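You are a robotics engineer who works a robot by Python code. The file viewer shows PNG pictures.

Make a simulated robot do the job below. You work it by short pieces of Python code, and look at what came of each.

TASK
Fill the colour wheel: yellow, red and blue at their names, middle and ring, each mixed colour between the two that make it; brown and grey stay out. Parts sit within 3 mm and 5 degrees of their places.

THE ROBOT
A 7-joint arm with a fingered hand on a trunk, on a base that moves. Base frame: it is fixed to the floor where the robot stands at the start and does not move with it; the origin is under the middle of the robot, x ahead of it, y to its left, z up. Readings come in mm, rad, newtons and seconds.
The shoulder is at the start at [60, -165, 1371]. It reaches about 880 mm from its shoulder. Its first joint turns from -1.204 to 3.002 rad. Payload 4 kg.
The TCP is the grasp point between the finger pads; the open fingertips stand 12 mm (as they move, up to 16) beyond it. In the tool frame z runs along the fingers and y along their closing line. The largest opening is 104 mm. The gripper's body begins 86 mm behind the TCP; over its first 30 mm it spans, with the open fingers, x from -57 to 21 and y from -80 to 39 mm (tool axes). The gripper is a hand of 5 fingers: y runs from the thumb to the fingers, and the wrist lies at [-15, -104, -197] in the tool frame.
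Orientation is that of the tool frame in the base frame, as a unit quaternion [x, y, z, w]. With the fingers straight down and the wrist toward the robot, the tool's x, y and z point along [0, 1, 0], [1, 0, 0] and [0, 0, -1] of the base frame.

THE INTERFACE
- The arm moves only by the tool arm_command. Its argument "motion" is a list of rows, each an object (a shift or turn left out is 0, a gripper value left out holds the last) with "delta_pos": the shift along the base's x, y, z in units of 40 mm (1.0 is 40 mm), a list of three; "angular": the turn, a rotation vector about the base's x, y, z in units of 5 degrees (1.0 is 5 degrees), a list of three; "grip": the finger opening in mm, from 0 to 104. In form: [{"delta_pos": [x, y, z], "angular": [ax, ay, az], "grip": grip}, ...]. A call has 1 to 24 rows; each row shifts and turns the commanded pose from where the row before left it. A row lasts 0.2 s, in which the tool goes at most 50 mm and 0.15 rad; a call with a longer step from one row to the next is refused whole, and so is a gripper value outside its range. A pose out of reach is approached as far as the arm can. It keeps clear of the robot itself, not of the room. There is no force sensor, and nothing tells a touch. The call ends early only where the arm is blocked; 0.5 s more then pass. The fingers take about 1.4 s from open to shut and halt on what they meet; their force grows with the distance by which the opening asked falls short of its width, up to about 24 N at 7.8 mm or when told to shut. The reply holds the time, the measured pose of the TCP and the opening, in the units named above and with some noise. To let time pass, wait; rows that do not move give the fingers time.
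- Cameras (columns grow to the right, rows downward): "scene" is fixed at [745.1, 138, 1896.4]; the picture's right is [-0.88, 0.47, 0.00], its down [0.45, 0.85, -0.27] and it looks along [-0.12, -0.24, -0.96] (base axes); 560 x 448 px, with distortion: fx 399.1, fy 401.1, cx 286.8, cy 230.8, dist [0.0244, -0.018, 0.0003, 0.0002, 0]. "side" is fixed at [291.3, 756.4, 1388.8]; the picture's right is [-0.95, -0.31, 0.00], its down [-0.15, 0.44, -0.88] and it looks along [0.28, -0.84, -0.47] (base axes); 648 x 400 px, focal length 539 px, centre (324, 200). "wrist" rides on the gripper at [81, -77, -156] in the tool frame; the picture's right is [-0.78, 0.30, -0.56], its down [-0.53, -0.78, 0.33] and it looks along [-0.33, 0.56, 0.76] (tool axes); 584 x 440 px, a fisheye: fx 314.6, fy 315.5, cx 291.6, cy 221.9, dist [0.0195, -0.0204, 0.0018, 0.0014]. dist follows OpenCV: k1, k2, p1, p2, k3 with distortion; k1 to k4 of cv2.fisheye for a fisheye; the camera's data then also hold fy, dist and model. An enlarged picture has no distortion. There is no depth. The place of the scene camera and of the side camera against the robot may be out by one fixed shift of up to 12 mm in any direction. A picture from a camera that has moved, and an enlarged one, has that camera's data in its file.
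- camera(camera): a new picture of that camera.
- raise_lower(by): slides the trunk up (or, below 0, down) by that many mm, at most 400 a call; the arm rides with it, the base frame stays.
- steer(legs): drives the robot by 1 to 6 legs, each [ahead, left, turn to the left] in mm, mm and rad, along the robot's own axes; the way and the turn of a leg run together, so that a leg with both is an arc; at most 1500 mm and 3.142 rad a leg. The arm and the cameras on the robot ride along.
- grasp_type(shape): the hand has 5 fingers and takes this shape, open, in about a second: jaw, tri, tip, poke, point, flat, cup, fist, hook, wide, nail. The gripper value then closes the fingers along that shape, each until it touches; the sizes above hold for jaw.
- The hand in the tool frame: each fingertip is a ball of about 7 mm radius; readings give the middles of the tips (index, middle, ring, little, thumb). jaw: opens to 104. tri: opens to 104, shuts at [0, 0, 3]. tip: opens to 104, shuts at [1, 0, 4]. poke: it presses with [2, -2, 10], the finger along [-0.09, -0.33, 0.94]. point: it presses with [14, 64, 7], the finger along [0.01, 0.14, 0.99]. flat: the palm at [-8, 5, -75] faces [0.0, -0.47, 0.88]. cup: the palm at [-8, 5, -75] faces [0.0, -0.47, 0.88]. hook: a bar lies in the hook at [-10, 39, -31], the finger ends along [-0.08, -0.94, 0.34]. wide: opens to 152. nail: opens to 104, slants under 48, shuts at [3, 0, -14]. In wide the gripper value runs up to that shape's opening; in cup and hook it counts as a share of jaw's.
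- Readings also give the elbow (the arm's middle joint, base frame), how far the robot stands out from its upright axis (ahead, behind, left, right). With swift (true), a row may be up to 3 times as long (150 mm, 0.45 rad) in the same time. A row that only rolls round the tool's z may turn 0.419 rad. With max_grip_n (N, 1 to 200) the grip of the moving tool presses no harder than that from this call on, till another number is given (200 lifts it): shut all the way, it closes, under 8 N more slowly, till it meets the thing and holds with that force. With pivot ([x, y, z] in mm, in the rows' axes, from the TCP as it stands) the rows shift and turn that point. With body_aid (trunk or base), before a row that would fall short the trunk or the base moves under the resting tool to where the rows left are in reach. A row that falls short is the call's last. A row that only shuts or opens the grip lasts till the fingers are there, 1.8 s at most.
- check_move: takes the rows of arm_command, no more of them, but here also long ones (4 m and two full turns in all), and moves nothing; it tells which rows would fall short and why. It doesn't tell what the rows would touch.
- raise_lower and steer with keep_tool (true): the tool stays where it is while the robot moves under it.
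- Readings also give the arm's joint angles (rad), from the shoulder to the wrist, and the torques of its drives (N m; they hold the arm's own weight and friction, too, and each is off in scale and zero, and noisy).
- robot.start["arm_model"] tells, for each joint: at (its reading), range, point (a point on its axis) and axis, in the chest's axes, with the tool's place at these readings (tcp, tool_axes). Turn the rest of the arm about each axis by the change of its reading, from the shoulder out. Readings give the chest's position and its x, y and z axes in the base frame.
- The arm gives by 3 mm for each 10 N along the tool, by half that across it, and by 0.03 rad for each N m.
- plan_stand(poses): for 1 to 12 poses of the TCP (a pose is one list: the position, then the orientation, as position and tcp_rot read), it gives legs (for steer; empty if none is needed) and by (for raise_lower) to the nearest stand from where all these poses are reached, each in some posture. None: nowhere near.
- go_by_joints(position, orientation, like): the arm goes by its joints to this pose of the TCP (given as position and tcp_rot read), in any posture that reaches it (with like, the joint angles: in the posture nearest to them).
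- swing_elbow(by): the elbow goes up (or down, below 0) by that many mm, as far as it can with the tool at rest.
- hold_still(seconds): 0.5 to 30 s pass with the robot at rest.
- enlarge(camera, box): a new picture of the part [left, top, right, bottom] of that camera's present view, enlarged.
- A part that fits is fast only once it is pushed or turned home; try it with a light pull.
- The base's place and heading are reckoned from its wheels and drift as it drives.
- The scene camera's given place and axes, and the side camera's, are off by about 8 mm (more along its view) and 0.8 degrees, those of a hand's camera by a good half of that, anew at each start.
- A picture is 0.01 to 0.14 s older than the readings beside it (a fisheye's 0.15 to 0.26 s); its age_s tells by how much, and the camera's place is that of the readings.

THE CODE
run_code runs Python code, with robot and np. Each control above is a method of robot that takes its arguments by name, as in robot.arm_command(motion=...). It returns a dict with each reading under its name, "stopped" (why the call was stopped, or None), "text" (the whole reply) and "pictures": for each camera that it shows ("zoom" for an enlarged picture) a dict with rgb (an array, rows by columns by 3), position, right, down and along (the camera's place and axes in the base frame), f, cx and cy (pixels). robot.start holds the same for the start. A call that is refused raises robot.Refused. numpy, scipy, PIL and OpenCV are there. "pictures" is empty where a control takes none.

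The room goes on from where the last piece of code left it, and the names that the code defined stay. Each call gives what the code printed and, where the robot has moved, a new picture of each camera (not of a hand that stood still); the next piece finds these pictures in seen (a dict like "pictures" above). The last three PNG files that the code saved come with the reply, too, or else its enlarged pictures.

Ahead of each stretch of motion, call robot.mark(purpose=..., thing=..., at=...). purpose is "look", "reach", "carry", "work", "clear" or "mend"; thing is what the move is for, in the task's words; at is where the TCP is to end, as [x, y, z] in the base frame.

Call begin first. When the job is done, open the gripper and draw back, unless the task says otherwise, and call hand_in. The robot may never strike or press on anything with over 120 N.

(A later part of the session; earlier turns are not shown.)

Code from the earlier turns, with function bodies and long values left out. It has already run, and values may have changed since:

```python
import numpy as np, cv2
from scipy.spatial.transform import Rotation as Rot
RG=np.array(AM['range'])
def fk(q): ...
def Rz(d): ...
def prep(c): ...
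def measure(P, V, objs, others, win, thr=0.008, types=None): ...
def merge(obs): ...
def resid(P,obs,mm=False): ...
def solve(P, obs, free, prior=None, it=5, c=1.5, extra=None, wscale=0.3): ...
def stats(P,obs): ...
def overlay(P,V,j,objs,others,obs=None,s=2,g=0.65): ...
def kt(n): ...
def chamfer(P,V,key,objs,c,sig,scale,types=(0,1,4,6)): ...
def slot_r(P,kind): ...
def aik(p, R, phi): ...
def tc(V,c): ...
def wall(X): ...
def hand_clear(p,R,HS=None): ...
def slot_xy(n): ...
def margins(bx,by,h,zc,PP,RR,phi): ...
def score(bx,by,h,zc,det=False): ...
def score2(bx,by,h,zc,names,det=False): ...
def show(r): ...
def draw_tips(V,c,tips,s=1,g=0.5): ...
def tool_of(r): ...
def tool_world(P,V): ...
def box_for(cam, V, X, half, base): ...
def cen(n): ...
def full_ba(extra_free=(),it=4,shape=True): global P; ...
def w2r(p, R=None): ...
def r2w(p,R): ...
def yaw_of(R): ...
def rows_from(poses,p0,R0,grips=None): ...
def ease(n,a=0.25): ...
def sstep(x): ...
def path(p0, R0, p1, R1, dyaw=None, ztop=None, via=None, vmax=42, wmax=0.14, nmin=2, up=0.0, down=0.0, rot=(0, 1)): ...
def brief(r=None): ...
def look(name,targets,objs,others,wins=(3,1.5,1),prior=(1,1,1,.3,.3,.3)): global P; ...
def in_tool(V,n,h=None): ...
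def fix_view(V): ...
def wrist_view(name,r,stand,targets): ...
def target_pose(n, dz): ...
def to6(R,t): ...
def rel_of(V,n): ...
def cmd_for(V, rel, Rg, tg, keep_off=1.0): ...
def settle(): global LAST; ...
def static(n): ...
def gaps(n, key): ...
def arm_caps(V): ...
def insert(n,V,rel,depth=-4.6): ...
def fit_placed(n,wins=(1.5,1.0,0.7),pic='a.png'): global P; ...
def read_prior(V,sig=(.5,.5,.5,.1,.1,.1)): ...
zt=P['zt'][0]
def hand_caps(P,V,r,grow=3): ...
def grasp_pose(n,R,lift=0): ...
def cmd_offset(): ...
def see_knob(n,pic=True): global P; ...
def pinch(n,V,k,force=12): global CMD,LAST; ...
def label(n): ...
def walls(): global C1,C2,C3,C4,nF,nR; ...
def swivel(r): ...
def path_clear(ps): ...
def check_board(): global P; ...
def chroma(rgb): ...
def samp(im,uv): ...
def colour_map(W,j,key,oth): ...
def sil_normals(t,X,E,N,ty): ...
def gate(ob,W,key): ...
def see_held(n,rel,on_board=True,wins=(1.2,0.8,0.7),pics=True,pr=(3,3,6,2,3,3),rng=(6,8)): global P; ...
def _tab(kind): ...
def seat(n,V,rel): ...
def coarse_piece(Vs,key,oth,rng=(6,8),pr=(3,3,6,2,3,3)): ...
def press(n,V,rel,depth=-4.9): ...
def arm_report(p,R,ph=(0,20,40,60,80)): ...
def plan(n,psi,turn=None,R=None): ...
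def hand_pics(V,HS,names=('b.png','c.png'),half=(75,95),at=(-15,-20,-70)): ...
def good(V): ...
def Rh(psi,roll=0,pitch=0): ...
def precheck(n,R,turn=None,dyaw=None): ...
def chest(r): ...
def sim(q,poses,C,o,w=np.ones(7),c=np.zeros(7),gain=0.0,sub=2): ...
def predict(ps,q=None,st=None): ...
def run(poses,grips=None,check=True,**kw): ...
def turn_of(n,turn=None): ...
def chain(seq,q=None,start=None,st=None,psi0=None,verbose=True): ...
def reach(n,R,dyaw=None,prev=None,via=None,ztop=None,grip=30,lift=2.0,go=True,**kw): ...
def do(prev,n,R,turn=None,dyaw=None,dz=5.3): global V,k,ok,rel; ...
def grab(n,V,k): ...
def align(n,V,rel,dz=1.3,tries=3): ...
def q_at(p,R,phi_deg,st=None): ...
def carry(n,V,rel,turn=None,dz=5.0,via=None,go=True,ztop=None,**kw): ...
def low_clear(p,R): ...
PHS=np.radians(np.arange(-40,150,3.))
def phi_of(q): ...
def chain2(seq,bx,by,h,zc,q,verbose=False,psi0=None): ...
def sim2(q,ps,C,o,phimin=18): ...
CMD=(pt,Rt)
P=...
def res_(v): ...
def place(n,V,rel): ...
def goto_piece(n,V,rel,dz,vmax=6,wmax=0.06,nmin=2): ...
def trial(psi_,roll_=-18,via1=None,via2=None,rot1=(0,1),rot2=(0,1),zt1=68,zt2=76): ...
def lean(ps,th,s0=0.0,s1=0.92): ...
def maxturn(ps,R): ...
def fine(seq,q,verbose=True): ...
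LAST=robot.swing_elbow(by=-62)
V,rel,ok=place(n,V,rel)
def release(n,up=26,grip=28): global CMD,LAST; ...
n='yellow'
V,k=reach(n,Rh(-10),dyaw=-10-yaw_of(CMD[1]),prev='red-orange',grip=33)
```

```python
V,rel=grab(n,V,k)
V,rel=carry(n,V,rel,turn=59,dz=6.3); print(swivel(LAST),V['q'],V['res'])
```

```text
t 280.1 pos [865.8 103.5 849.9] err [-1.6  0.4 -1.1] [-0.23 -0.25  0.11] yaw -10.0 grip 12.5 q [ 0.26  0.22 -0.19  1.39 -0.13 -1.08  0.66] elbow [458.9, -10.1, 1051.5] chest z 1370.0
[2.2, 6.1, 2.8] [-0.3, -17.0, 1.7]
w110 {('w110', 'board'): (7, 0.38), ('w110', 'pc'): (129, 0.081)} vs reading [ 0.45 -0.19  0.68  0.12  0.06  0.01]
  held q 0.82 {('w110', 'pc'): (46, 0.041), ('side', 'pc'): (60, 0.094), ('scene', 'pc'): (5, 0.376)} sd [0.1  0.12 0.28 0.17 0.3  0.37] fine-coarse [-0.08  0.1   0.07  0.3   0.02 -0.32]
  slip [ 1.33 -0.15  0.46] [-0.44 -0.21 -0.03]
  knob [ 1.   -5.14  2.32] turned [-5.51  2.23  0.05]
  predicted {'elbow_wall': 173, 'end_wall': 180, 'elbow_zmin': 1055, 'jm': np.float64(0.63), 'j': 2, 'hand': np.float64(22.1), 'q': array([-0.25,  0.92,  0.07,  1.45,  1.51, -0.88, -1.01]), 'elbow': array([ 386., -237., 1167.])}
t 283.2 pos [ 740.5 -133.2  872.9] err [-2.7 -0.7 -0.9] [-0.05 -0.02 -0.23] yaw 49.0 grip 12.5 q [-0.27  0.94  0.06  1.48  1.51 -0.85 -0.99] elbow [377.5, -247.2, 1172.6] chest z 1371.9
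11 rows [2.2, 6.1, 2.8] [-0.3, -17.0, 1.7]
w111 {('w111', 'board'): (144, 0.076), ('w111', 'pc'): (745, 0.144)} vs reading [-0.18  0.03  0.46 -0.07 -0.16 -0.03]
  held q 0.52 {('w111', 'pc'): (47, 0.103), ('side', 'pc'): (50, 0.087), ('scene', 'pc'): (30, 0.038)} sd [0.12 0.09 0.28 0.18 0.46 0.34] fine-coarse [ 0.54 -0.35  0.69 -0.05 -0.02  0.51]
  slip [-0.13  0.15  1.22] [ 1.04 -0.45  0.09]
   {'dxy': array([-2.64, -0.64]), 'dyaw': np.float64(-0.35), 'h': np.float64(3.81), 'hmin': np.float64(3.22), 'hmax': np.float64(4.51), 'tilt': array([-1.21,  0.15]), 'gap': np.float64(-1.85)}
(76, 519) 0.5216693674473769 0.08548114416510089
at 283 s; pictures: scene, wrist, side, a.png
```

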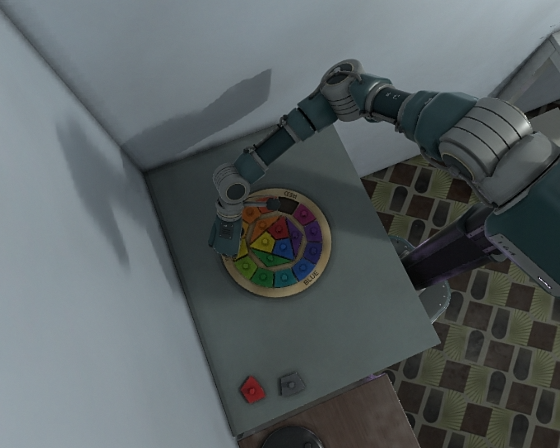

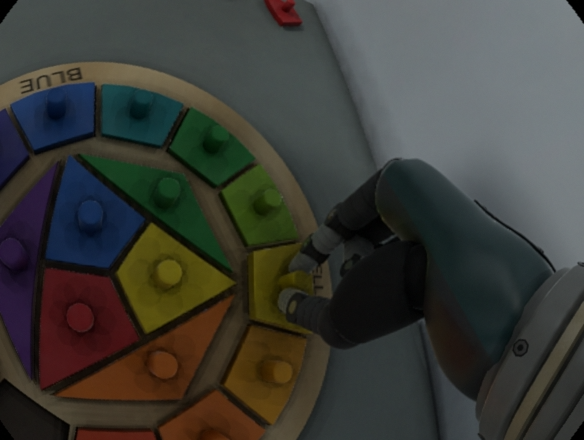

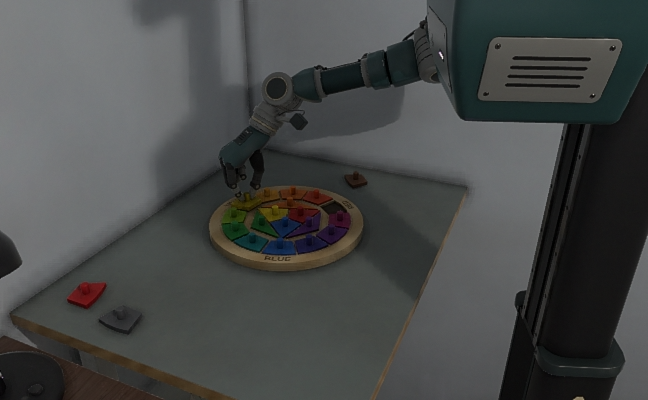

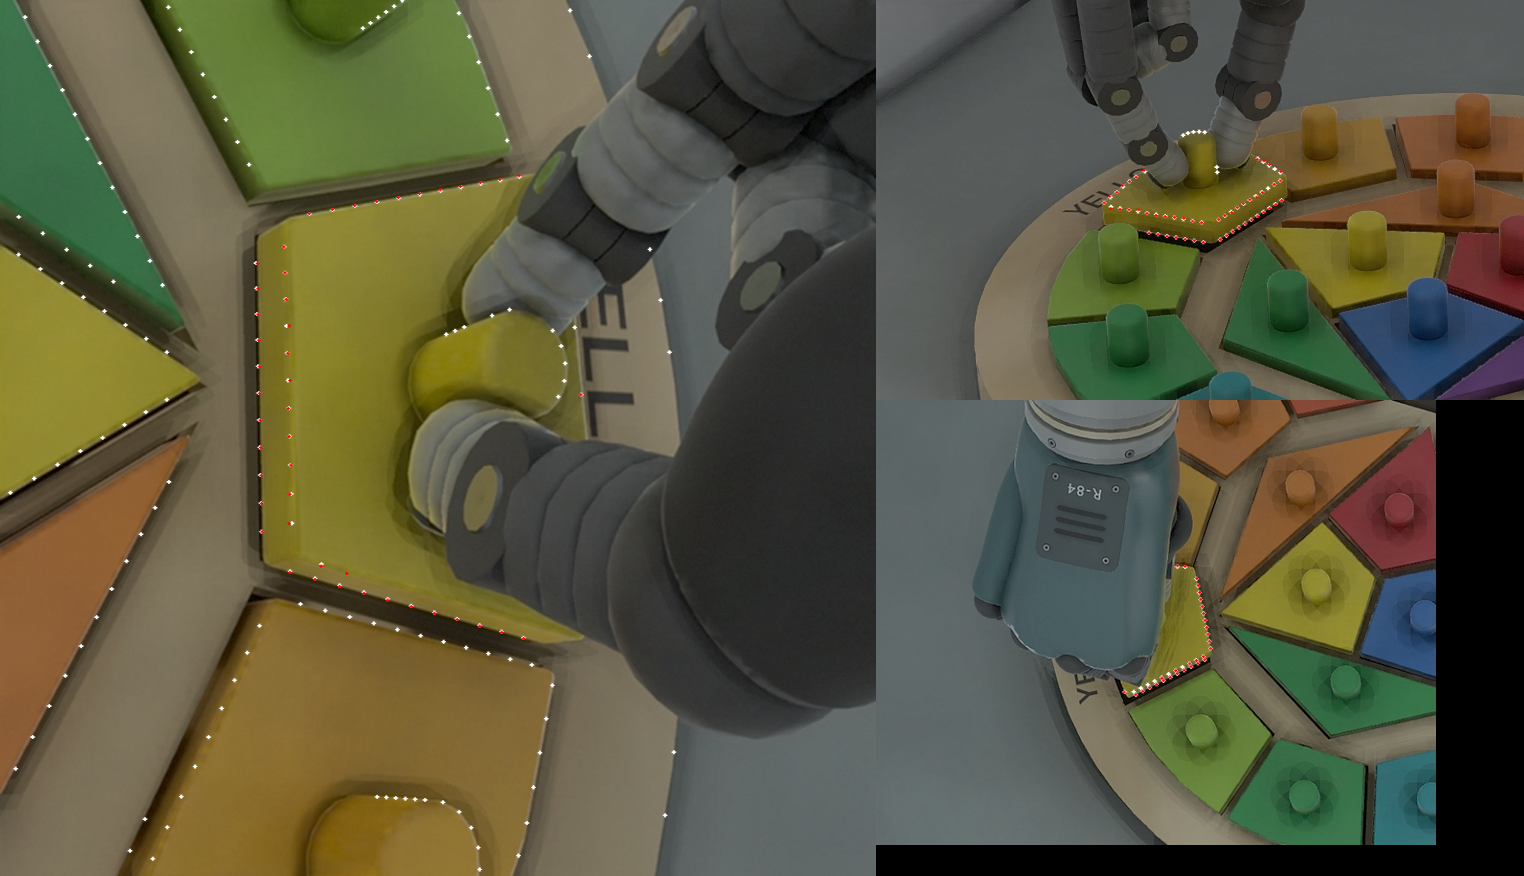

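```python
V,rel,ok=place(n,V,rel); print(ok,swivel(LAST))
```

```text
w112 {('w112', 'board'): (138, 0.067), ('w112', 'pc'): (800, 0.146)} vs reading [-0.14  0.28  0.43 -0.14 -0.07 -0.02]
  held q 0.52 {('w112', 'pc'): (43, 0.089), ('side', 'pc'): (42, 0.11), ('scene', 'pc'): (34, 0.116)} sd [0.11 0.09 0.29 0.17 0.43 0.34] fine-coarse [ 0.36 -0.45  0.68  0.24  0.19 -0.54]
  slip [ 0.01  0.08 -0.12] [-1.28  0.15 -0.12]
   {'dxy': array([ 0.23, -0.17]), 'dyaw': np.float64(0.24), 'h': np.float64(1.54), 'hmin': np.float64(0.94), 'hmax': np.float64(2.25), 'tilt': array([ 1.13, -0.47]), 'gap': np.float64(0.27)}
t 286.1 pos [ 744.5 -133.7  866.6] err [-1.3 -1.9  1.4] [ 0.02 -0.28  0.29] yaw 49.7 grip 12.5 q [-0.23  0.92  0.04  1.43  1.52 -0.86 -1.03] elbow [382.7, -243.4, 1170.2] chest z 1371.9
w113 {('w113', 'board'): (145, 0.084), ('w113', 'pc'): (795, 0.154)} vs reading [-0.9  -0.11 -1.49 -0.02 -0.04 -0.19]
  held q 1.00 {('w113', 'pc'): (22, 0.018), ('side', 'pc'): (30, 0.094), ('scene', 'pc'): (12, 0.149)} sd [0.17 0.1  0.39 0.16 0.44 0.42] fine-coarse [-0.59  0.13 -0.31  0.29  0.47  1.2 ]
  slip [ 0.53 -0.28 -0.29] [0.42 1.22 0.3 ]
   {'dxy': array([ 0.04, -1.03]), 'dyaw': np.float64(-0.08), 'h': np.float64(-4.03), 'hmin': np.float64(-4.48), 'hmax': np.float64(-3.56), 'tilt': array([0.54, 0.82]), 'gap': np.float64(-0.23)}
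seated True
True (74, 527)
at 286 s; pictures: scene, wrist, side, a.png
```

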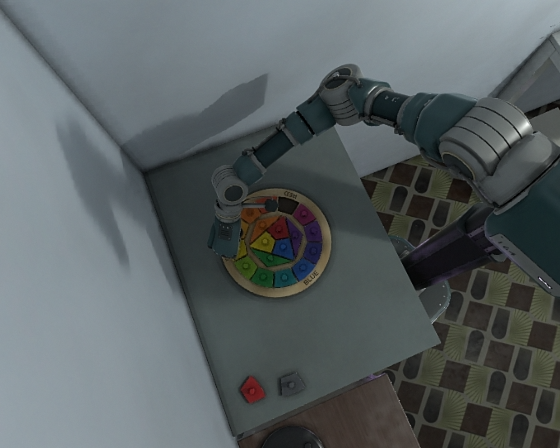

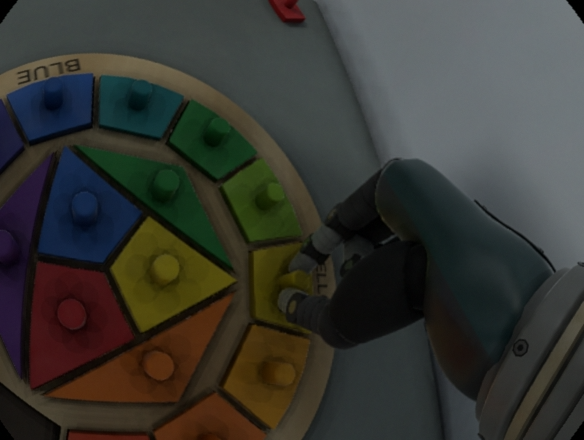

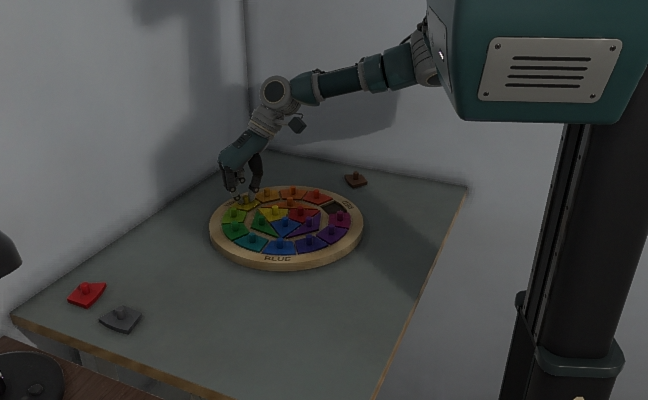

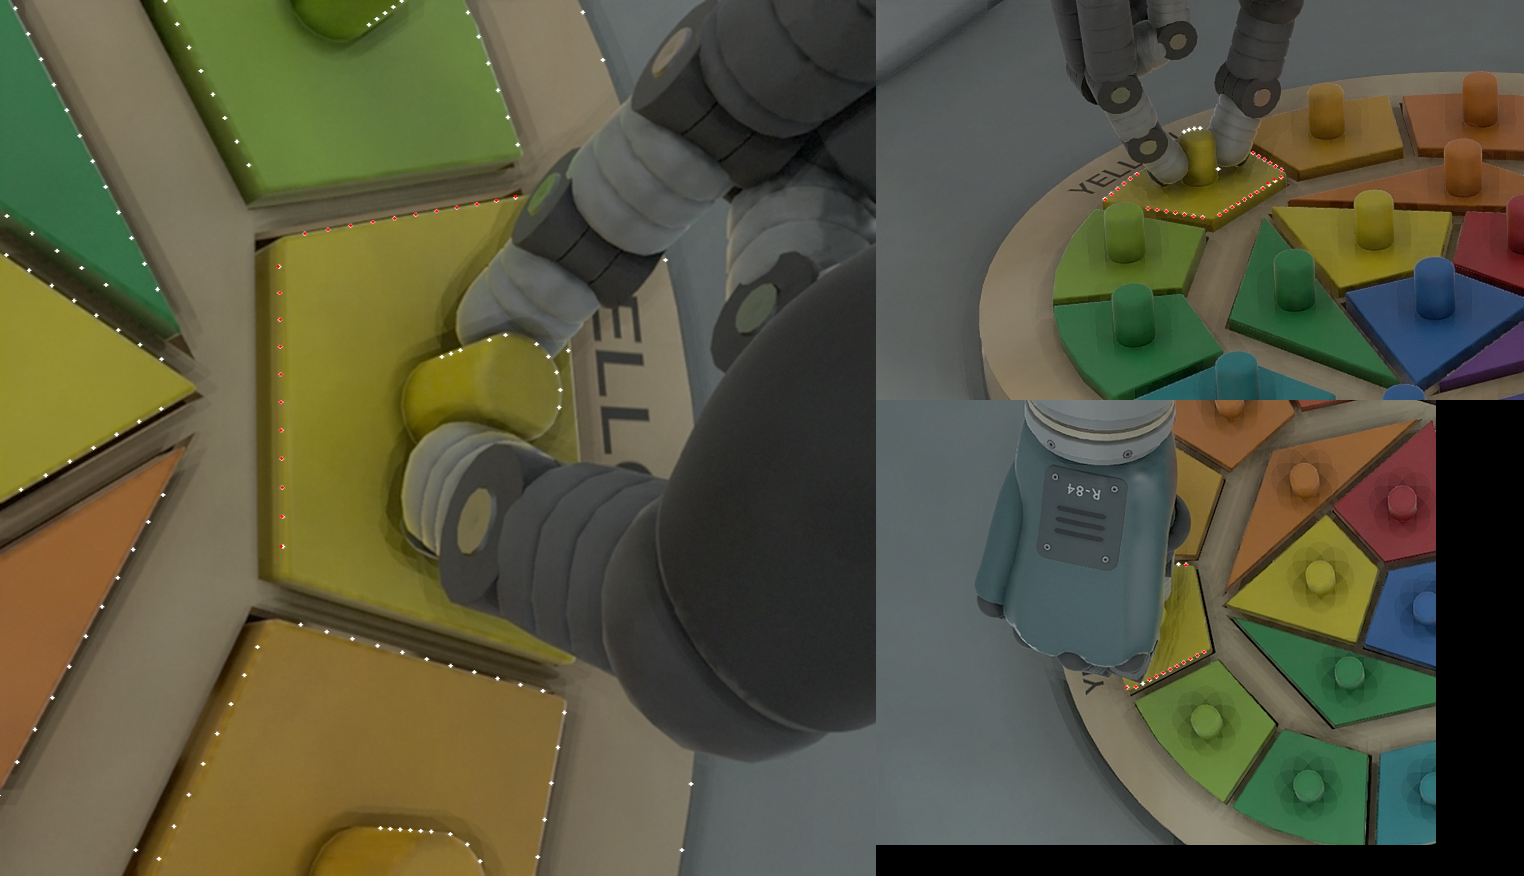

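```python
pA,RA=CMD[0]+[0,0,26],CMD[1]; qn_=np.array(LAST['joint angles']); C,o=chest(LAST)
for ps_ in (0,5,10,15,20):
    print('red',ps_); fine([('red',ps_,-18,35.6)],qn_)
precheck('red',Rh(12),36)
print([ (kk,P[kk][:3].round(1)) for kk in P if 'grey' in kk or 'brown' in kk])
```

```text
red 0
  red         pick  rows 12 phi  20.. 74 end  20 ew 170 jm 0.62 j2  |j6|min 0.85 hand 29
  red         place rows 15 phi  20.. 89 end  89 ew 144 jm 0.23 j1  |j6|min 0.68 hand 29
red 5
  red         pick  rows 12 phi  23.. 74 end  23 ew 170 jm 0.65 j2  |j6|min 0.84 hand 26
  red         place rows 15 phi  23.. 89 end  89 ew 146 jm 0.27 j1  |j6|min 0.74 hand 26
red 10
  red         pick  rows 12 phi  26.. 74 end  26 ew 170 jm 0.69 j2  |j6|min 0.82 hand 22
  red         place rows 15 phi  26.. 89 end  89 ew 147 jm 0.31 j1  |j6|min 0.79 hand 22
red 15
  red         pick  rows 12 phi  29.. 74 end  29 ew 170 jm 0.72 j2  |j6|min 0.82 hand 19
  red         place rows 15 phi  29.. 89 end  89 ew 146 jm 0.34 j1  |j6|min 0.85 hand 19
red 20
  red         pick  rows 12 phi  32.. 74 end  32 ew 170 jm 0.74 j2  |j6|min 0.82 hand 16
  red         place rows 15 phi  32.. 89 end  89 ew 144 jm 0.37 j1  |j6|min 0.85 hand 16
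red 12 clear 27.4 27.4 every row is in reach
[('p_brown', array([ 564.9, -350. ,   34.3])), ('p_grey', array([777.2, 238.6,  81.1]))]
at 286 s; pictures: scene, wrist, side
```

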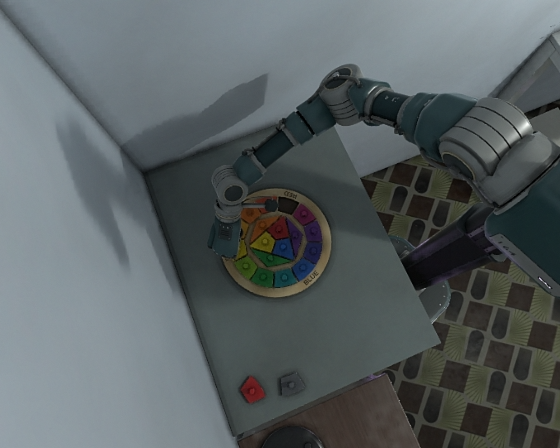

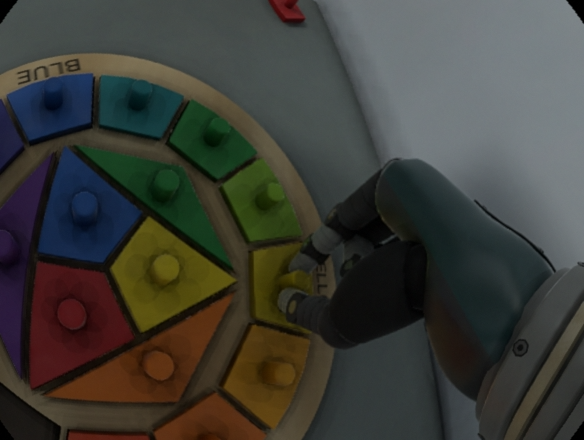

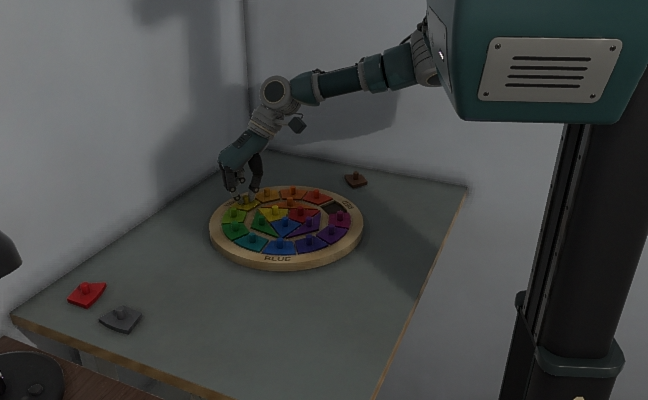

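```python
release('yellow',grip=32); n='red'
V,k=reach(n,Rh(8),dyaw=8-yaw_of(CMD[1]),prev='yellow',grip=32); print(k)
```

```text
predicted {'elbow_wall': 172, 'end_wall': 432, 'elbow_zmin': 1064, 'jm': np.float64(0.59), 'j': 2, 'hand': np.float64(28.8), 'q': array([ 0.36,  0.18, -0.36,  1.3 , -0.  , -1.  ,  0.5 ]), 'elbow': array([ 493.,   13., 1064.])}
t 291.2 pos [864.  201.2 851.8] err [-2.3  0.1 -0.8] [-0.03 -0.1   0.12] yaw 8.0 grip 33.3 q [ 0.37  0.22 -0.41  1.31  0.02 -1.    0.54] elbow [489.4, 0.7, 1068.3] chest z 1372.1
rows 11 swivel (24, 549)
board moved [0.   0.06 0.05] [0.07 0.08 0.07]
placed yellow {('side', 'pc'): (57, 0.147), ('scene', 'pc'): (45, 0.11)} {'dxy': array([ 0.5 , -0.79]), 'dyaw': np.float64(-0.37), 'h': np.float64(-4.29), 'hmin': np.float64(-4.61), 'hmax': np.float64(-3.94), 'tilt': array([0.34, 0.7 ]), 'gap': np.float64(-0.09)} [0.12 0.15 0.39 0.15 0.32 0.33]
w114 {('w114', 'pc'): (109, 0.12)} {('w114', 'pc'): (54, 0.107)} vs reading [ 0.4  -0.11  0.02 -0.02  0.1  -0.14] sd [0.12 0.12 0.23 0.23 0.21 0.1 ]
  knob in tool [0.05 2.2  3.73]
[0.04937256 2.20006992 3.73315794]
at 291 s; pictures: scene, wrist, side, b.png, a.png
```

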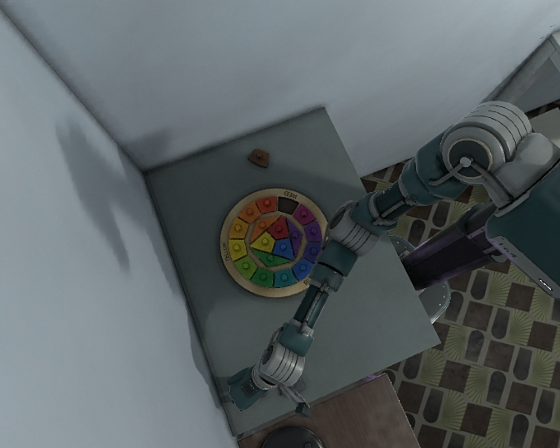

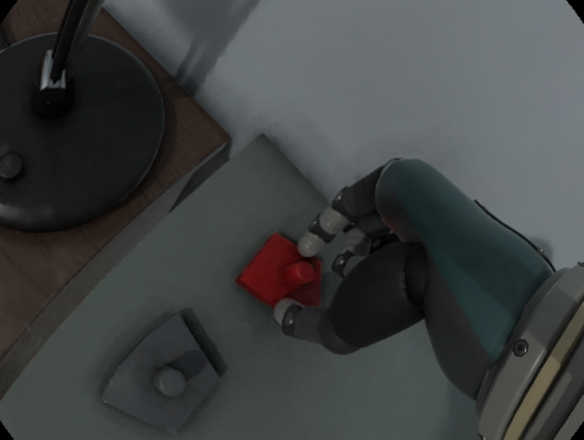

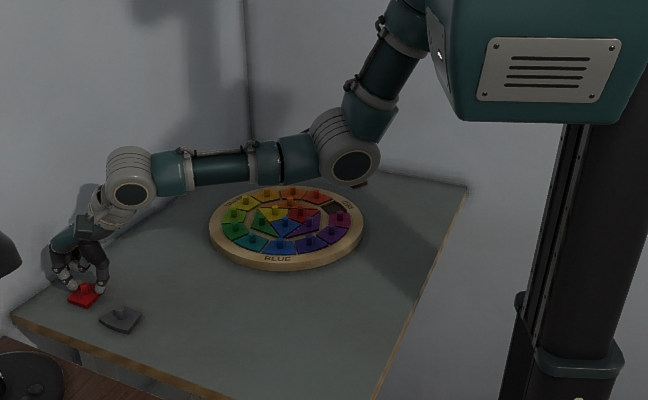

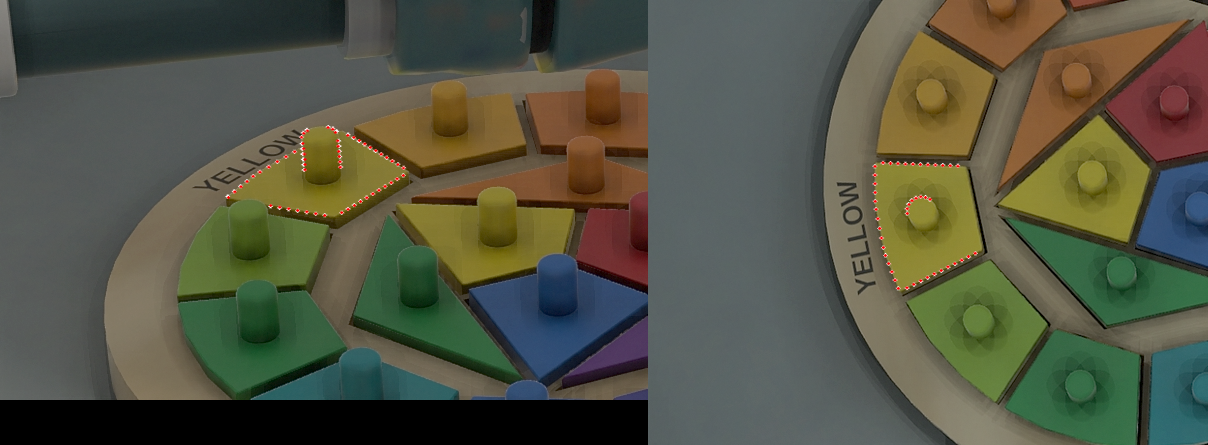

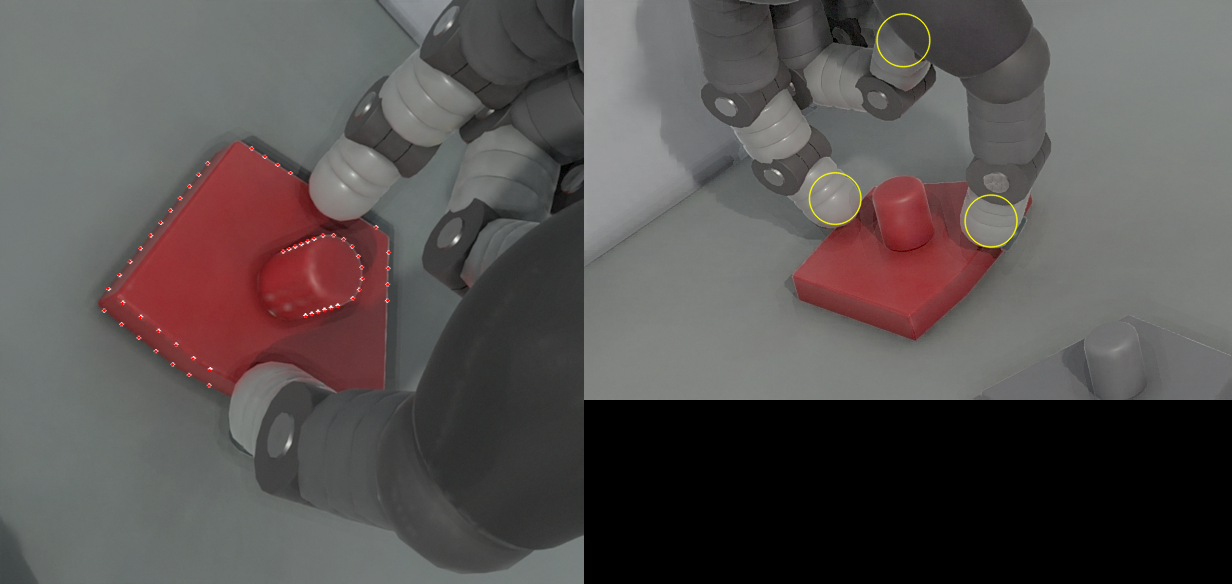

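```python
V,rel=grab(n,V,k)
ps=carry(n,V,rel,turn=36,dz=6.5,go=False); print(len(ps),predict(ps))
```

```text
t 293.0 pos [866.9 200.2 850.7] err [-1.3 -0.9 -1.5] [-0.04  0.06  0.12] yaw 8.0 grip 19.1 q [ 0.37  0.22 -0.41  1.3   0.02 -1.    0.54] elbow [490.2, 6.5, 1064.8] chest z 1372.0
[0.7, 13.4, 2.7] [1.6, -10.3, 2.3]
w115 {('w115', 'pc'): (56, 0.111)} vs reading [-0.88  1.4   0.92 -0.01  0.03  0.01]
  held q 0.72 {('w115', 'pc'): (48, 0.038), ('side', 'pc'): (60, 0.186)} sd [0.16 0.11 0.27 0.19 0.33 0.35] fine-coarse [-0.15  0.39 -0.35  0.3   0.29  0.11]
  slip [-0.45  0.17  0.6 ] [ 0.25  0.38 -1.76]
  knob [0.7  2.4  3.21] turned [   1.62    1.29 -358.24]
15 {'elbow_wall': 109, 'end_wall': 121, 'elbow_zmin': 1067, 'jm': np.float64(-1.27), 'j': 1, 'hand': np.float64(26.9), 'q': array([-2.41,  1.46,  1.11,  1.78,  1.03,  0.36,  0.04]), 'elbow': array([ 417., -299., 1380.])}
at 293 s; pictures: scene, wrist, side, 1273_zoom.png, 1274_zoom.png, 1275_zoom.png
```

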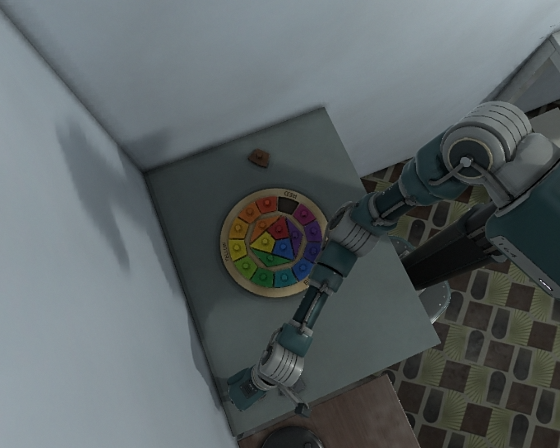

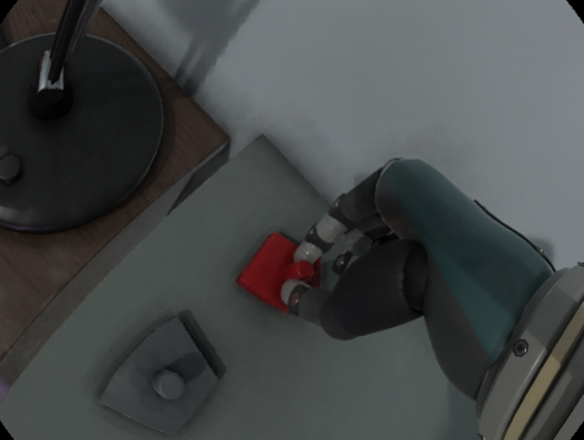

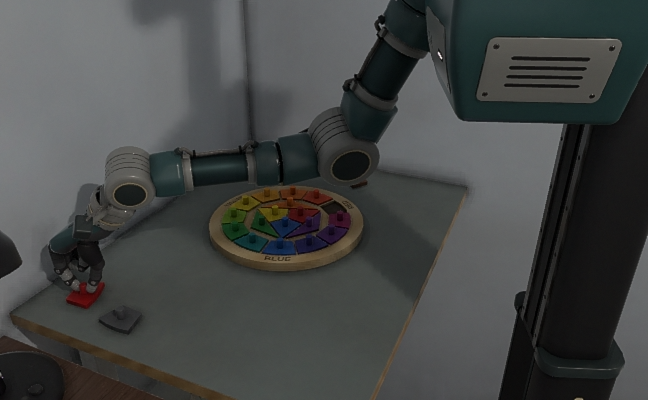

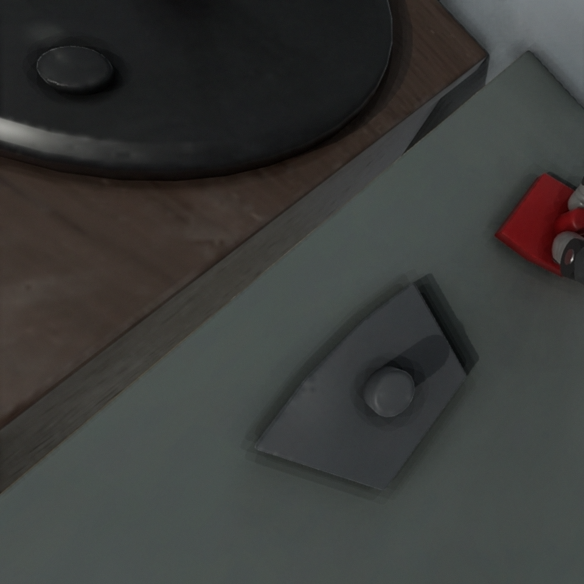

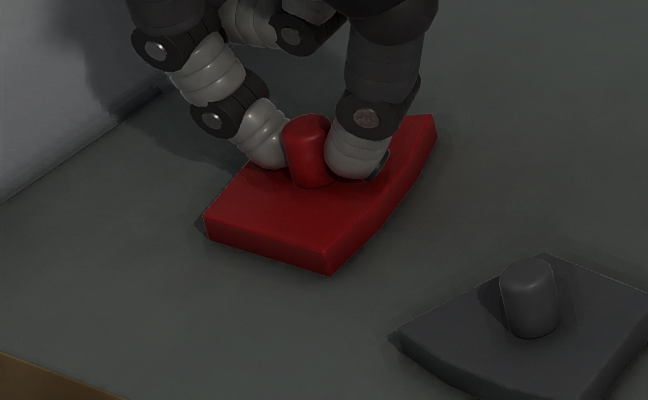

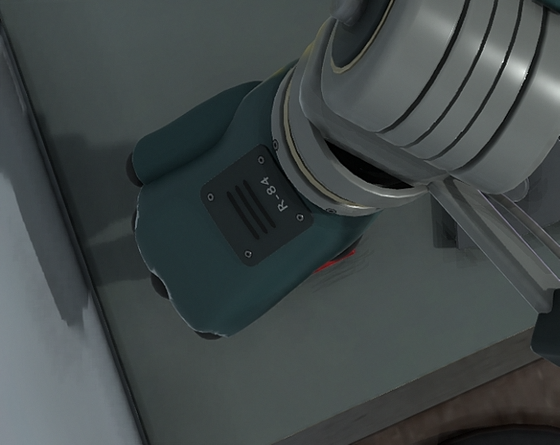

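```python
C,o=chest(LAST); qn_=np.array(LAST['joint angles'])
def show(ps,sub=4):
    Q=sim(qn_,ps,C,o,sub=sub)
    for (p_,R_),q_ in zip(ps,Q): print(p_.round(),round(yaw_of(R_)),q_.round(2),round(phi_of(q_)[0]),round(wall(r2w(fk(q_)[2][3]@C.T+o,np.eye(3))[0])))
show(ps)
```

```text
[868. 201. 866.] 8 [ 0.38  0.22 -0.4   1.34  0.04 -1.03  0.53] 23 424
[861. 193. 894.] 9 [ 0.36  0.26 -0.39  1.45  0.07 -1.12  0.5 ] 26 417
[836. 161. 904.] 11 [ 0.27  0.35 -0.36  1.61  0.16 -1.14  0.45] 29 378
[811. 129. 906.] 14 [ 0.17  0.45 -0.32  1.72  0.24 -1.12  0.41] 35 338
[785.  96. 906.] 17 [ 0.06  0.55 -0.28  1.81  0.33 -1.08  0.36] 41 298
[759.  64. 906.] 20 [-0.06  0.65 -0.22  1.89  0.42 -1.02  0.32] 47 258
[733.  31. 906.] 23 [-0.19  0.75 -0.15  1.94  0.51 -0.93  0.28] 56 221
[707.  -1. 906.] 26 [-0.35  0.85 -0.07  1.98  0.61 -0.82  0.23] 68 187
[681. -34. 906.] 29 [-0.53  0.95  0.02  2.    0.72 -0.68  0.16] 80 157
[655. -66. 906.] 31 [-0.76  1.05  0.14  2.    0.84 -0.53  0.07] 92 133
[629. -99. 906.] 34 [-1.03  1.14  0.29  1.99  1.01 -0.35 -0.06] 107 117
[ 603. -132.  906.] 37 [-1.47  1.29  0.53  1.95  1.33 -0.08 -0.31] 128 109
[ 577. -164.  902.] 40 [-2.22  1.39  1.05  1.89  0.99  0.2   0.09] 119 116
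[ 560. -185.  888.] 42 [-2.29  1.41  1.03  1.82  0.91  0.31  0.14] 116 117
[ 560. -185.  875.] 42 [-2.27  1.46  0.98  1.78  0.99  0.34  0.07] 113 120
at 293 s; pictures: none, as the robot has not moved
```

```python
Rp=Rh(8,-18); pg,Rg=grasp_pose('red',Rp,2.0); pl,Rl=w2r(target_pose('red',17)[1],Rz(35.6)@Rp)
b=path(pg,Rg,pl,Rl,dyaw=35.6,ztop=zt+76,up=0.1,down=0.1)
show(b)
print(np.degrees(Rot.from_matrix(ps[-1][1]@Rl.T).as_rotvec()), np.degrees(Rot.from_matrix(CMD[1]@Rg.T).as_rotvec()))
s=sim2(qn_,b,C,o); print([ (round(x[1]),x[0].round(2)) for x in s][-5:])
```

```text
[866. 200. 867.] 8 [ 0.33  0.29 -0.3   1.33  0.41 -0.86  0.42] 26 402
[859. 191. 895.] 9 [ 0.3   0.34 -0.29  1.45  0.44 -0.94  0.43] 29 386
[834. 160. 905.] 12 [ 0.22  0.43 -0.26  1.57  0.55 -0.97  0.38] 32 348
[808. 127. 906.] 15 [ 0.12  0.52 -0.22  1.65  0.66 -0.95  0.31] 38 310
[782.  94. 906.] 18 [ 0.02  0.62 -0.18  1.72  0.78 -0.92  0.23] 47 274
[756.  61. 906.] 21 [-0.09  0.71 -0.13  1.76  0.92 -0.87  0.13] 53 239
[730.  29. 906.] 24 [-0.21  0.79 -0.06  1.79  1.06 -0.82  0.01] 62 209
[704.  -4. 906.] 27 [-0.35  0.87  0.02  1.81  1.23 -0.77 -0.14] 71 183
[678. -37. 906.] 30 [-0.5   0.91  0.12  1.81  1.4  -0.75 -0.32] 77 164
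[652. -69. 906.] 33 [-0.63  0.92  0.25  1.79  1.55 -0.78 -0.53] 83 154
[ 626. -102.  906.] 36 [-0.74  0.89  0.36  1.76  1.67 -0.84 -0.72] 86 150
[ 600. -135.  905.] 39 [-0.82  0.86  0.46  1.71  1.76 -0.93 -0.89] 86 148
[ 574. -167.  900.] 42 [-0.86  0.83  0.53  1.64  1.83 -1.02 -1.06] 89 149
[ 562. -183.  879.] 44 [-0.83  0.81  0.5   1.55  1.85 -1.06 -1.17] 89 154
[ 562. -183.  865.] 44 [-0.79  0.81  0.46  1.51  1.84 -1.05 -1.2 ] 89 157
[-13.40513148 -12.61404001  -1.72375657] [-17.82881335  -2.47649224  -0.02001515]
[(86, array([-0.74,  0.9 ,  0.36,  1.76,  1.68, -0.84, -0.72])), (86, array([-0.82,  0.86,  0.46,  1.71,  1.77, -0.93, -0.89])), (89, array([-0.87,  0.83,  0.53,  1.64,  1.83, -1.02, -1.06])), (89, array([-0.84,  0.82,  0.5 ,  1.55,  1.85, -1.05, -1.17])), (89, array([-0.8 ,  0.81,  0.46,  1.51,  1.85, -1.05, -1.2 ]))]
at 293 s; pictures: none, as the robot has not moved
```

```python
def score(ps,q=None):
    Q=sim(qn_ if q is None else q,ps,C,o,sub=3); E=np.array([r2w(fk(x)[2][3]@C.T+o,np.eye(3))[0] for x in Q]); jm=np.minimum(Q-RG[:,0],RG[:,1]-Q)
    return dict(rows=len(ps),ew=round(wall(E).min()),jm=round(jm.min(),2),j=int(jm.min(0).argmin())+1,j6=round(np.abs(Q[:,5]).min(),2),phi=round(phi_of(Q[-1])[0]),hand=float(path_clear(ps)),turn=round(maxturn(ps,CMD[1]),3))
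qe=sim(qn_,ps,C,o)[-1]; a_,qq_,d_=phi_of(qe)
for ph_ in (20,40,60,70,80,90,100): 
    x=qq_[np.argmin(np.abs(np.degrees(PHS)-ph_))]; print(ph_,x.round(2))
for rot_ in ((0,1),(0,0.4),(0.6,1)):
    for via_ in (None,[np.array([780,-80.])],[np.array([760,-170.])]):
        try:
            pp=carry(n,V,rel,turn=36,dz=6.5,go=False,rot=rot_,via=via_); print(rot_,via_,score(pp))
        except Exception as e: print('err',repr(e)[:200])
```

```text
20 [-0.25  0.06  1.14  1.78  0.91 -1.67 -1.47]
40 [-0.49  0.21  0.93  1.78  1.13 -1.42 -1.32]
60 [-0.68  0.36  0.77  1.78  1.3  -1.19 -1.23]
70 [-0.79  0.48  0.68  1.78  1.41 -1.03 -1.19]
80 [-0.88  0.57  0.62  1.78  1.49 -0.9  -1.17]
90 [-0.96  0.67  0.57  1.78  1.58 -0.78 -1.17]
100 [-1.07  0.81  0.5   1.78  1.73 -0.61 -1.19]
(0, 1) None {'rows': 15, 'ew': 109, 'jm': np.float64(-1.13), 'j': 1, 'j6': np.float64(0.08), 'phi': 113, 'hand': 26.9, 'turn': np.float64(0.05)}
(0, 1) [array([780., -80.])] {'rows': 16, 'ew': 132, 'jm': np.float64(0.08), 'j': 1, 'j6': np.float64(0.58), 'phi': 98, 'hand': 26.3, 'turn': np.float64(0.053)}
(0, 1) [array([ 760., -170.])] {'rows': 18, 'ew': 140, 'jm': np.float64(0.12), 'j': 1, 'j6': np.float64(0.65), 'phi': 92, 'hand': 26.9, 'turn': np.float64(0.061)}
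(0, 0.4) None {'rows': 15, 'ew': 111, 'jm': np.float64(-0.08), 'j': 1, 'j6': np.float64(0.31), 'phi': 110, 'hand': 26.9, 'turn': np.float64(0.125)}
(0, 0.4) [array([780., -80.])] {'rows': 16, 'ew': 136, 'jm': np.float64(0.1), 'j': 1, 'j6': np.float64(0.68), 'phi': 95, 'hand': 25.1, 'turn': np.float64(0.113)}
(0, 0.4) [array([ 760., -170.])] {'rows': 18, 'ew': 140, 'jm': np.float64(0.12), 'j': 1, 'j6': np.float64(0.72), 'phi': 92, 'hand': 26.9, 'turn': np.float64(0.088)}
(0.6, 1) None {'rows': 15, 'ew': 109, 'jm': np.float64(-1.03), 'j': 1, 'j6': np.float64(0.15), 'phi': 113, 'hand': 26.9, 'turn': np.float64(0.125)}
(0.6, 1) [array([780., -80.])] {'rows': 16, 'ew': 120, 'jm': np.float64(0.01), 'j': 1, 'j6': np.float64(0.42), 'phi': 104, 'hand': 26.6, 'turn': np.float64(0.132)}
(0.6, 1) [array([ 760., -170.])] {'rows': 18, 'ew': 133, 'jm': np.float64(0.09), 'j': 1, 'j6': np.float64(0.56), 'phi': 98, 'hand': 26.9, 'turn': np.float64(0.14)}
at 293 s; pictures: none, as the robot has not moved
```

```python
for via_ in ([np.array([780,-80.])],[np.array([770,-120.])],[np.array([750,-110.])],[np.array([810,-20.]),np.array([720,-150.])]):
    pp=carry(n,V,rel,turn=36,dz=6.5,go=False,rot=(0,0.6),via=via_); print(via_,score(pp))
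pp=carry(n,V,rel,turn=36,dz=6.5,go=False,rot=(0,0.6),via=[np.array([810,-20.]),np.array([720,-150.])]); show(pp)
print(robot.check_move(motion=rows_from(pp,*CMD))['text'][:400])
```

```text
[array([780., -80.])] {'rows': 16, 'ew': 135, 'jm': np.float64(0.09), 'j': 1, 'j6': np.float64(0.67), 'phi': 95, 'hand': 25.7, 'turn': np.float64(0.084)}
[array([ 770., -120.])] {'rows': 17, 'ew': 138, 'jm': np.float64(0.11), 'j': 1, 'j6': np.float64(0.7), 'phi': 95, 'hand': 26.7, 'turn': np.float64(0.086)}
[array([ 750., -110.])] {'rows': 16, 'ew': 133, 'jm': np.float64(0.08), 'j': 1, 'j6': np.float64(0.64), 'phi': 98, 'hand': 26.9, 'turn': np.float64(0.085)}
Traceback (most recent call last):
  File "code117", line 2, in <module>
    pp=carry(n,V,rel,turn=36,dz=6.5,go=False,rot=(0,0.6),via=via_); print(via_,score(pp))
  File "code64", line 6, in carry
    ps=path(CMD[0],CMD[1],p1,R1,dyaw=d,ztop=ztop or zt+76,via=via,**{**dict(up=0.1,down=0.1),**kw})
ValueError: operands could not be broadcast together with shapes (401,1) (2,2)
at 293 s; pictures: none, as the robot has not moved
```

```python
via_=[np.array([770,-120.])]
pp=carry(n,V,rel,turn=36,dz=6.5,go=False,rot=(0,0.6),via=via_); show(pp); print(predict(pp))
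print(robot.check_move(motion=rows_from(pp,*CMD))['text'][:400])
```

```text
[868. 201. 866.] 8 [ 0.38  0.22 -0.4   1.34  0.04 -1.03  0.53] 23 424
[867. 188. 891.] 9 [ 0.37  0.27 -0.38  1.43  0.09 -1.1   0.49] 26 416
[862. 149. 901.] 11 [ 0.32  0.37 -0.35  1.51  0.2  -1.1   0.41] 32 380
[856. 108. 905.] 14 [ 0.27  0.47 -0.31  1.56  0.33 -1.07  0.33] 35 343
[848.  67. 906.] 17 [ 0.21  0.57 -0.27  1.59  0.46 -1.02  0.23] 41 307
[839.  27. 906.] 20 [ 0.15  0.67 -0.23  1.61  0.6  -0.96  0.13] 50 273
[826. -12. 906.] 24 [ 0.08  0.77 -0.19  1.61  0.76 -0.89  0.01] 56 240
[811. -50. 906.] 28 [-0.01  0.87 -0.14  1.6   0.94 -0.82 -0.15] 65 211
[793. -87. 906.] 32 [-0.12  0.96 -0.09  1.58  1.15 -0.76 -0.33] 71 185
[ 769. -121.  906.] 36 [-0.26  1.02 -0.    1.57  1.36 -0.72 -0.56] 80 165
[ 741. -151.  906.] 41 [-0.41  1.05  0.12  1.56  1.55 -0.73 -0.81] 83 152
[ 706. -173.  906.] 42 [-0.6   1.03  0.28  1.59  1.62 -0.73 -0.91] 86 142
[ 668. -187.  906.] 42 [-0.77  0.96  0.43  1.65  1.65 -0.74 -0.98] 89 139
[ 627. -193.  906.] 42 [-0.91  0.88  0.53  1.73  1.65 -0.74 -1.04] 89 140
[ 586. -190.  902.] 42 [-1.01  0.79  0.59  1.8   1.65 -0.74 -1.09] 92 146
[ 560. -185.  888.] 42 [-1.04  0.73  0.57  1.82  1.64 -0.71 -1.14] 95 154
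[ 560. -185.  875.] 42 [-1.    0.73  0.54  1.78  1.64 -0.71 -1.17] 95 157
{'elbow_wall': 136, 'end_wall': 153, 'elbow_zmin': 1069, 'jm': np.float64(0.1), 'j': 1, 'hand': np.float64(26.7), 'q': array([-1.02,  0.75,  0.53,  1.78,  1.66, -0.68, -1.17]), 'elbow': array([ 217., -248., 1231.])}
every row is in reach
fingertips at the last pose, as now bent (base frame): [[568.0, -176.0, 871.0], [560.0, -194.0, 924.0], [570.0, -209.0, 932.0], [576.0, -217.0, 938.0], [551.0, -191.0, 872.0]]
at 293 s; pictures: scene, wrist, side
```

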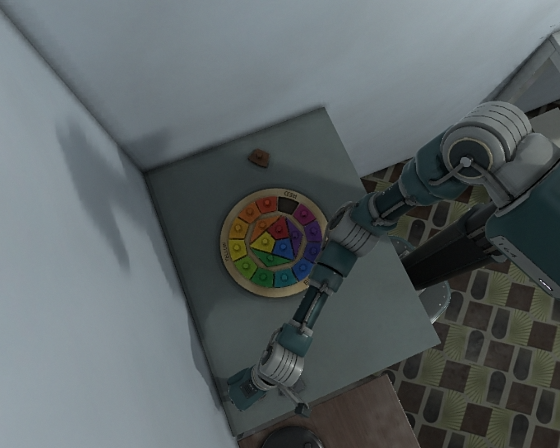

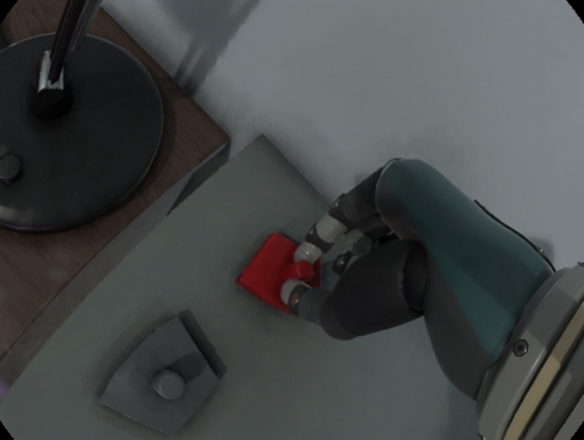

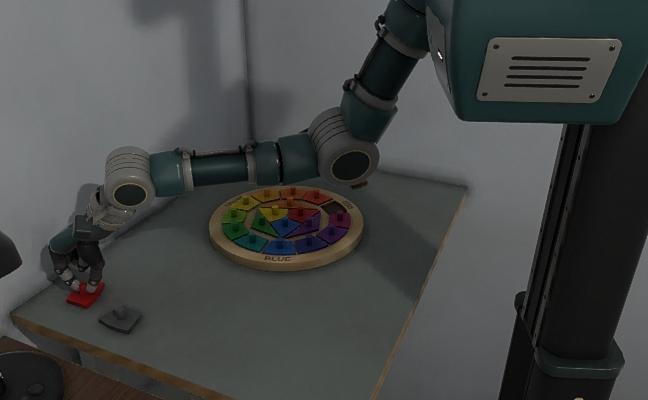

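```python
V,rel=carry(n,V,rel,turn=36,dz=6.5,rot=(0,0.6),via=via_); print(swivel(LAST),V['q'],V['res'])
```

```text
predicted {'elbow_wall': 136, 'end_wall': 153, 'elbow_zmin': 1069, 'jm': np.float64(0.1), 'j': 1, 'hand': np.float64(26.7), 'q': array([-1.02,  0.75,  0.53,  1.78,  1.66, -0.68, -1.17]), 'elbow': array([ 217., -248., 1231.])}
t 297.5 pos [ 558.  -188.7  875.2] err [-2.2 -4.   0.5] [ 0.06 -0.25 -0.24] yaw 41.6 grip 14.7 q [-0.9   0.58  0.62  1.79  1.51 -0.87 -1.17] elbow [189.8, -216.3, 1186.3] chest z 1372.2
17 rows [0.7, 13.4, 2.7] [1.6, -10.3, 2.3]
w116 {('w116', 'board'): (112, 0.115), ('w116', 'pc'): (572, 0.172)} vs reading [-0.88 -0.46  0.28 -0.32 -0.04  0.07]
  held q 0.65 {('w116', 'pc'): (40, 0.03), ('side', 'pc'): (49, 0.106), ('scene', 'pc'): (35, 0.041)} sd [0.1  0.09 0.23 0.13 0.43 0.3 ] fine-coarse [ 0.34 -0.67 -0.41  0.55 -0.6  -0.75]
  slip [ 0.48 -0.    1.29] [ 0.94 -0.5   1.63]
   {'dxy': array([-3.26, -4.23]), 'dyaw': np.float64(-1.8), 'h': np.float64(5.18), 'hmin': np.float64(4.53), 'hmax': np.float64(5.92), 'tilt': array([-1.24,  0.09]), 'gap': np.float64(-5.51)}
(82, 448) 0.6451369623419623 0.050068327310398786
at 298 s; pictures: scene, wrist, side, a.png
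```

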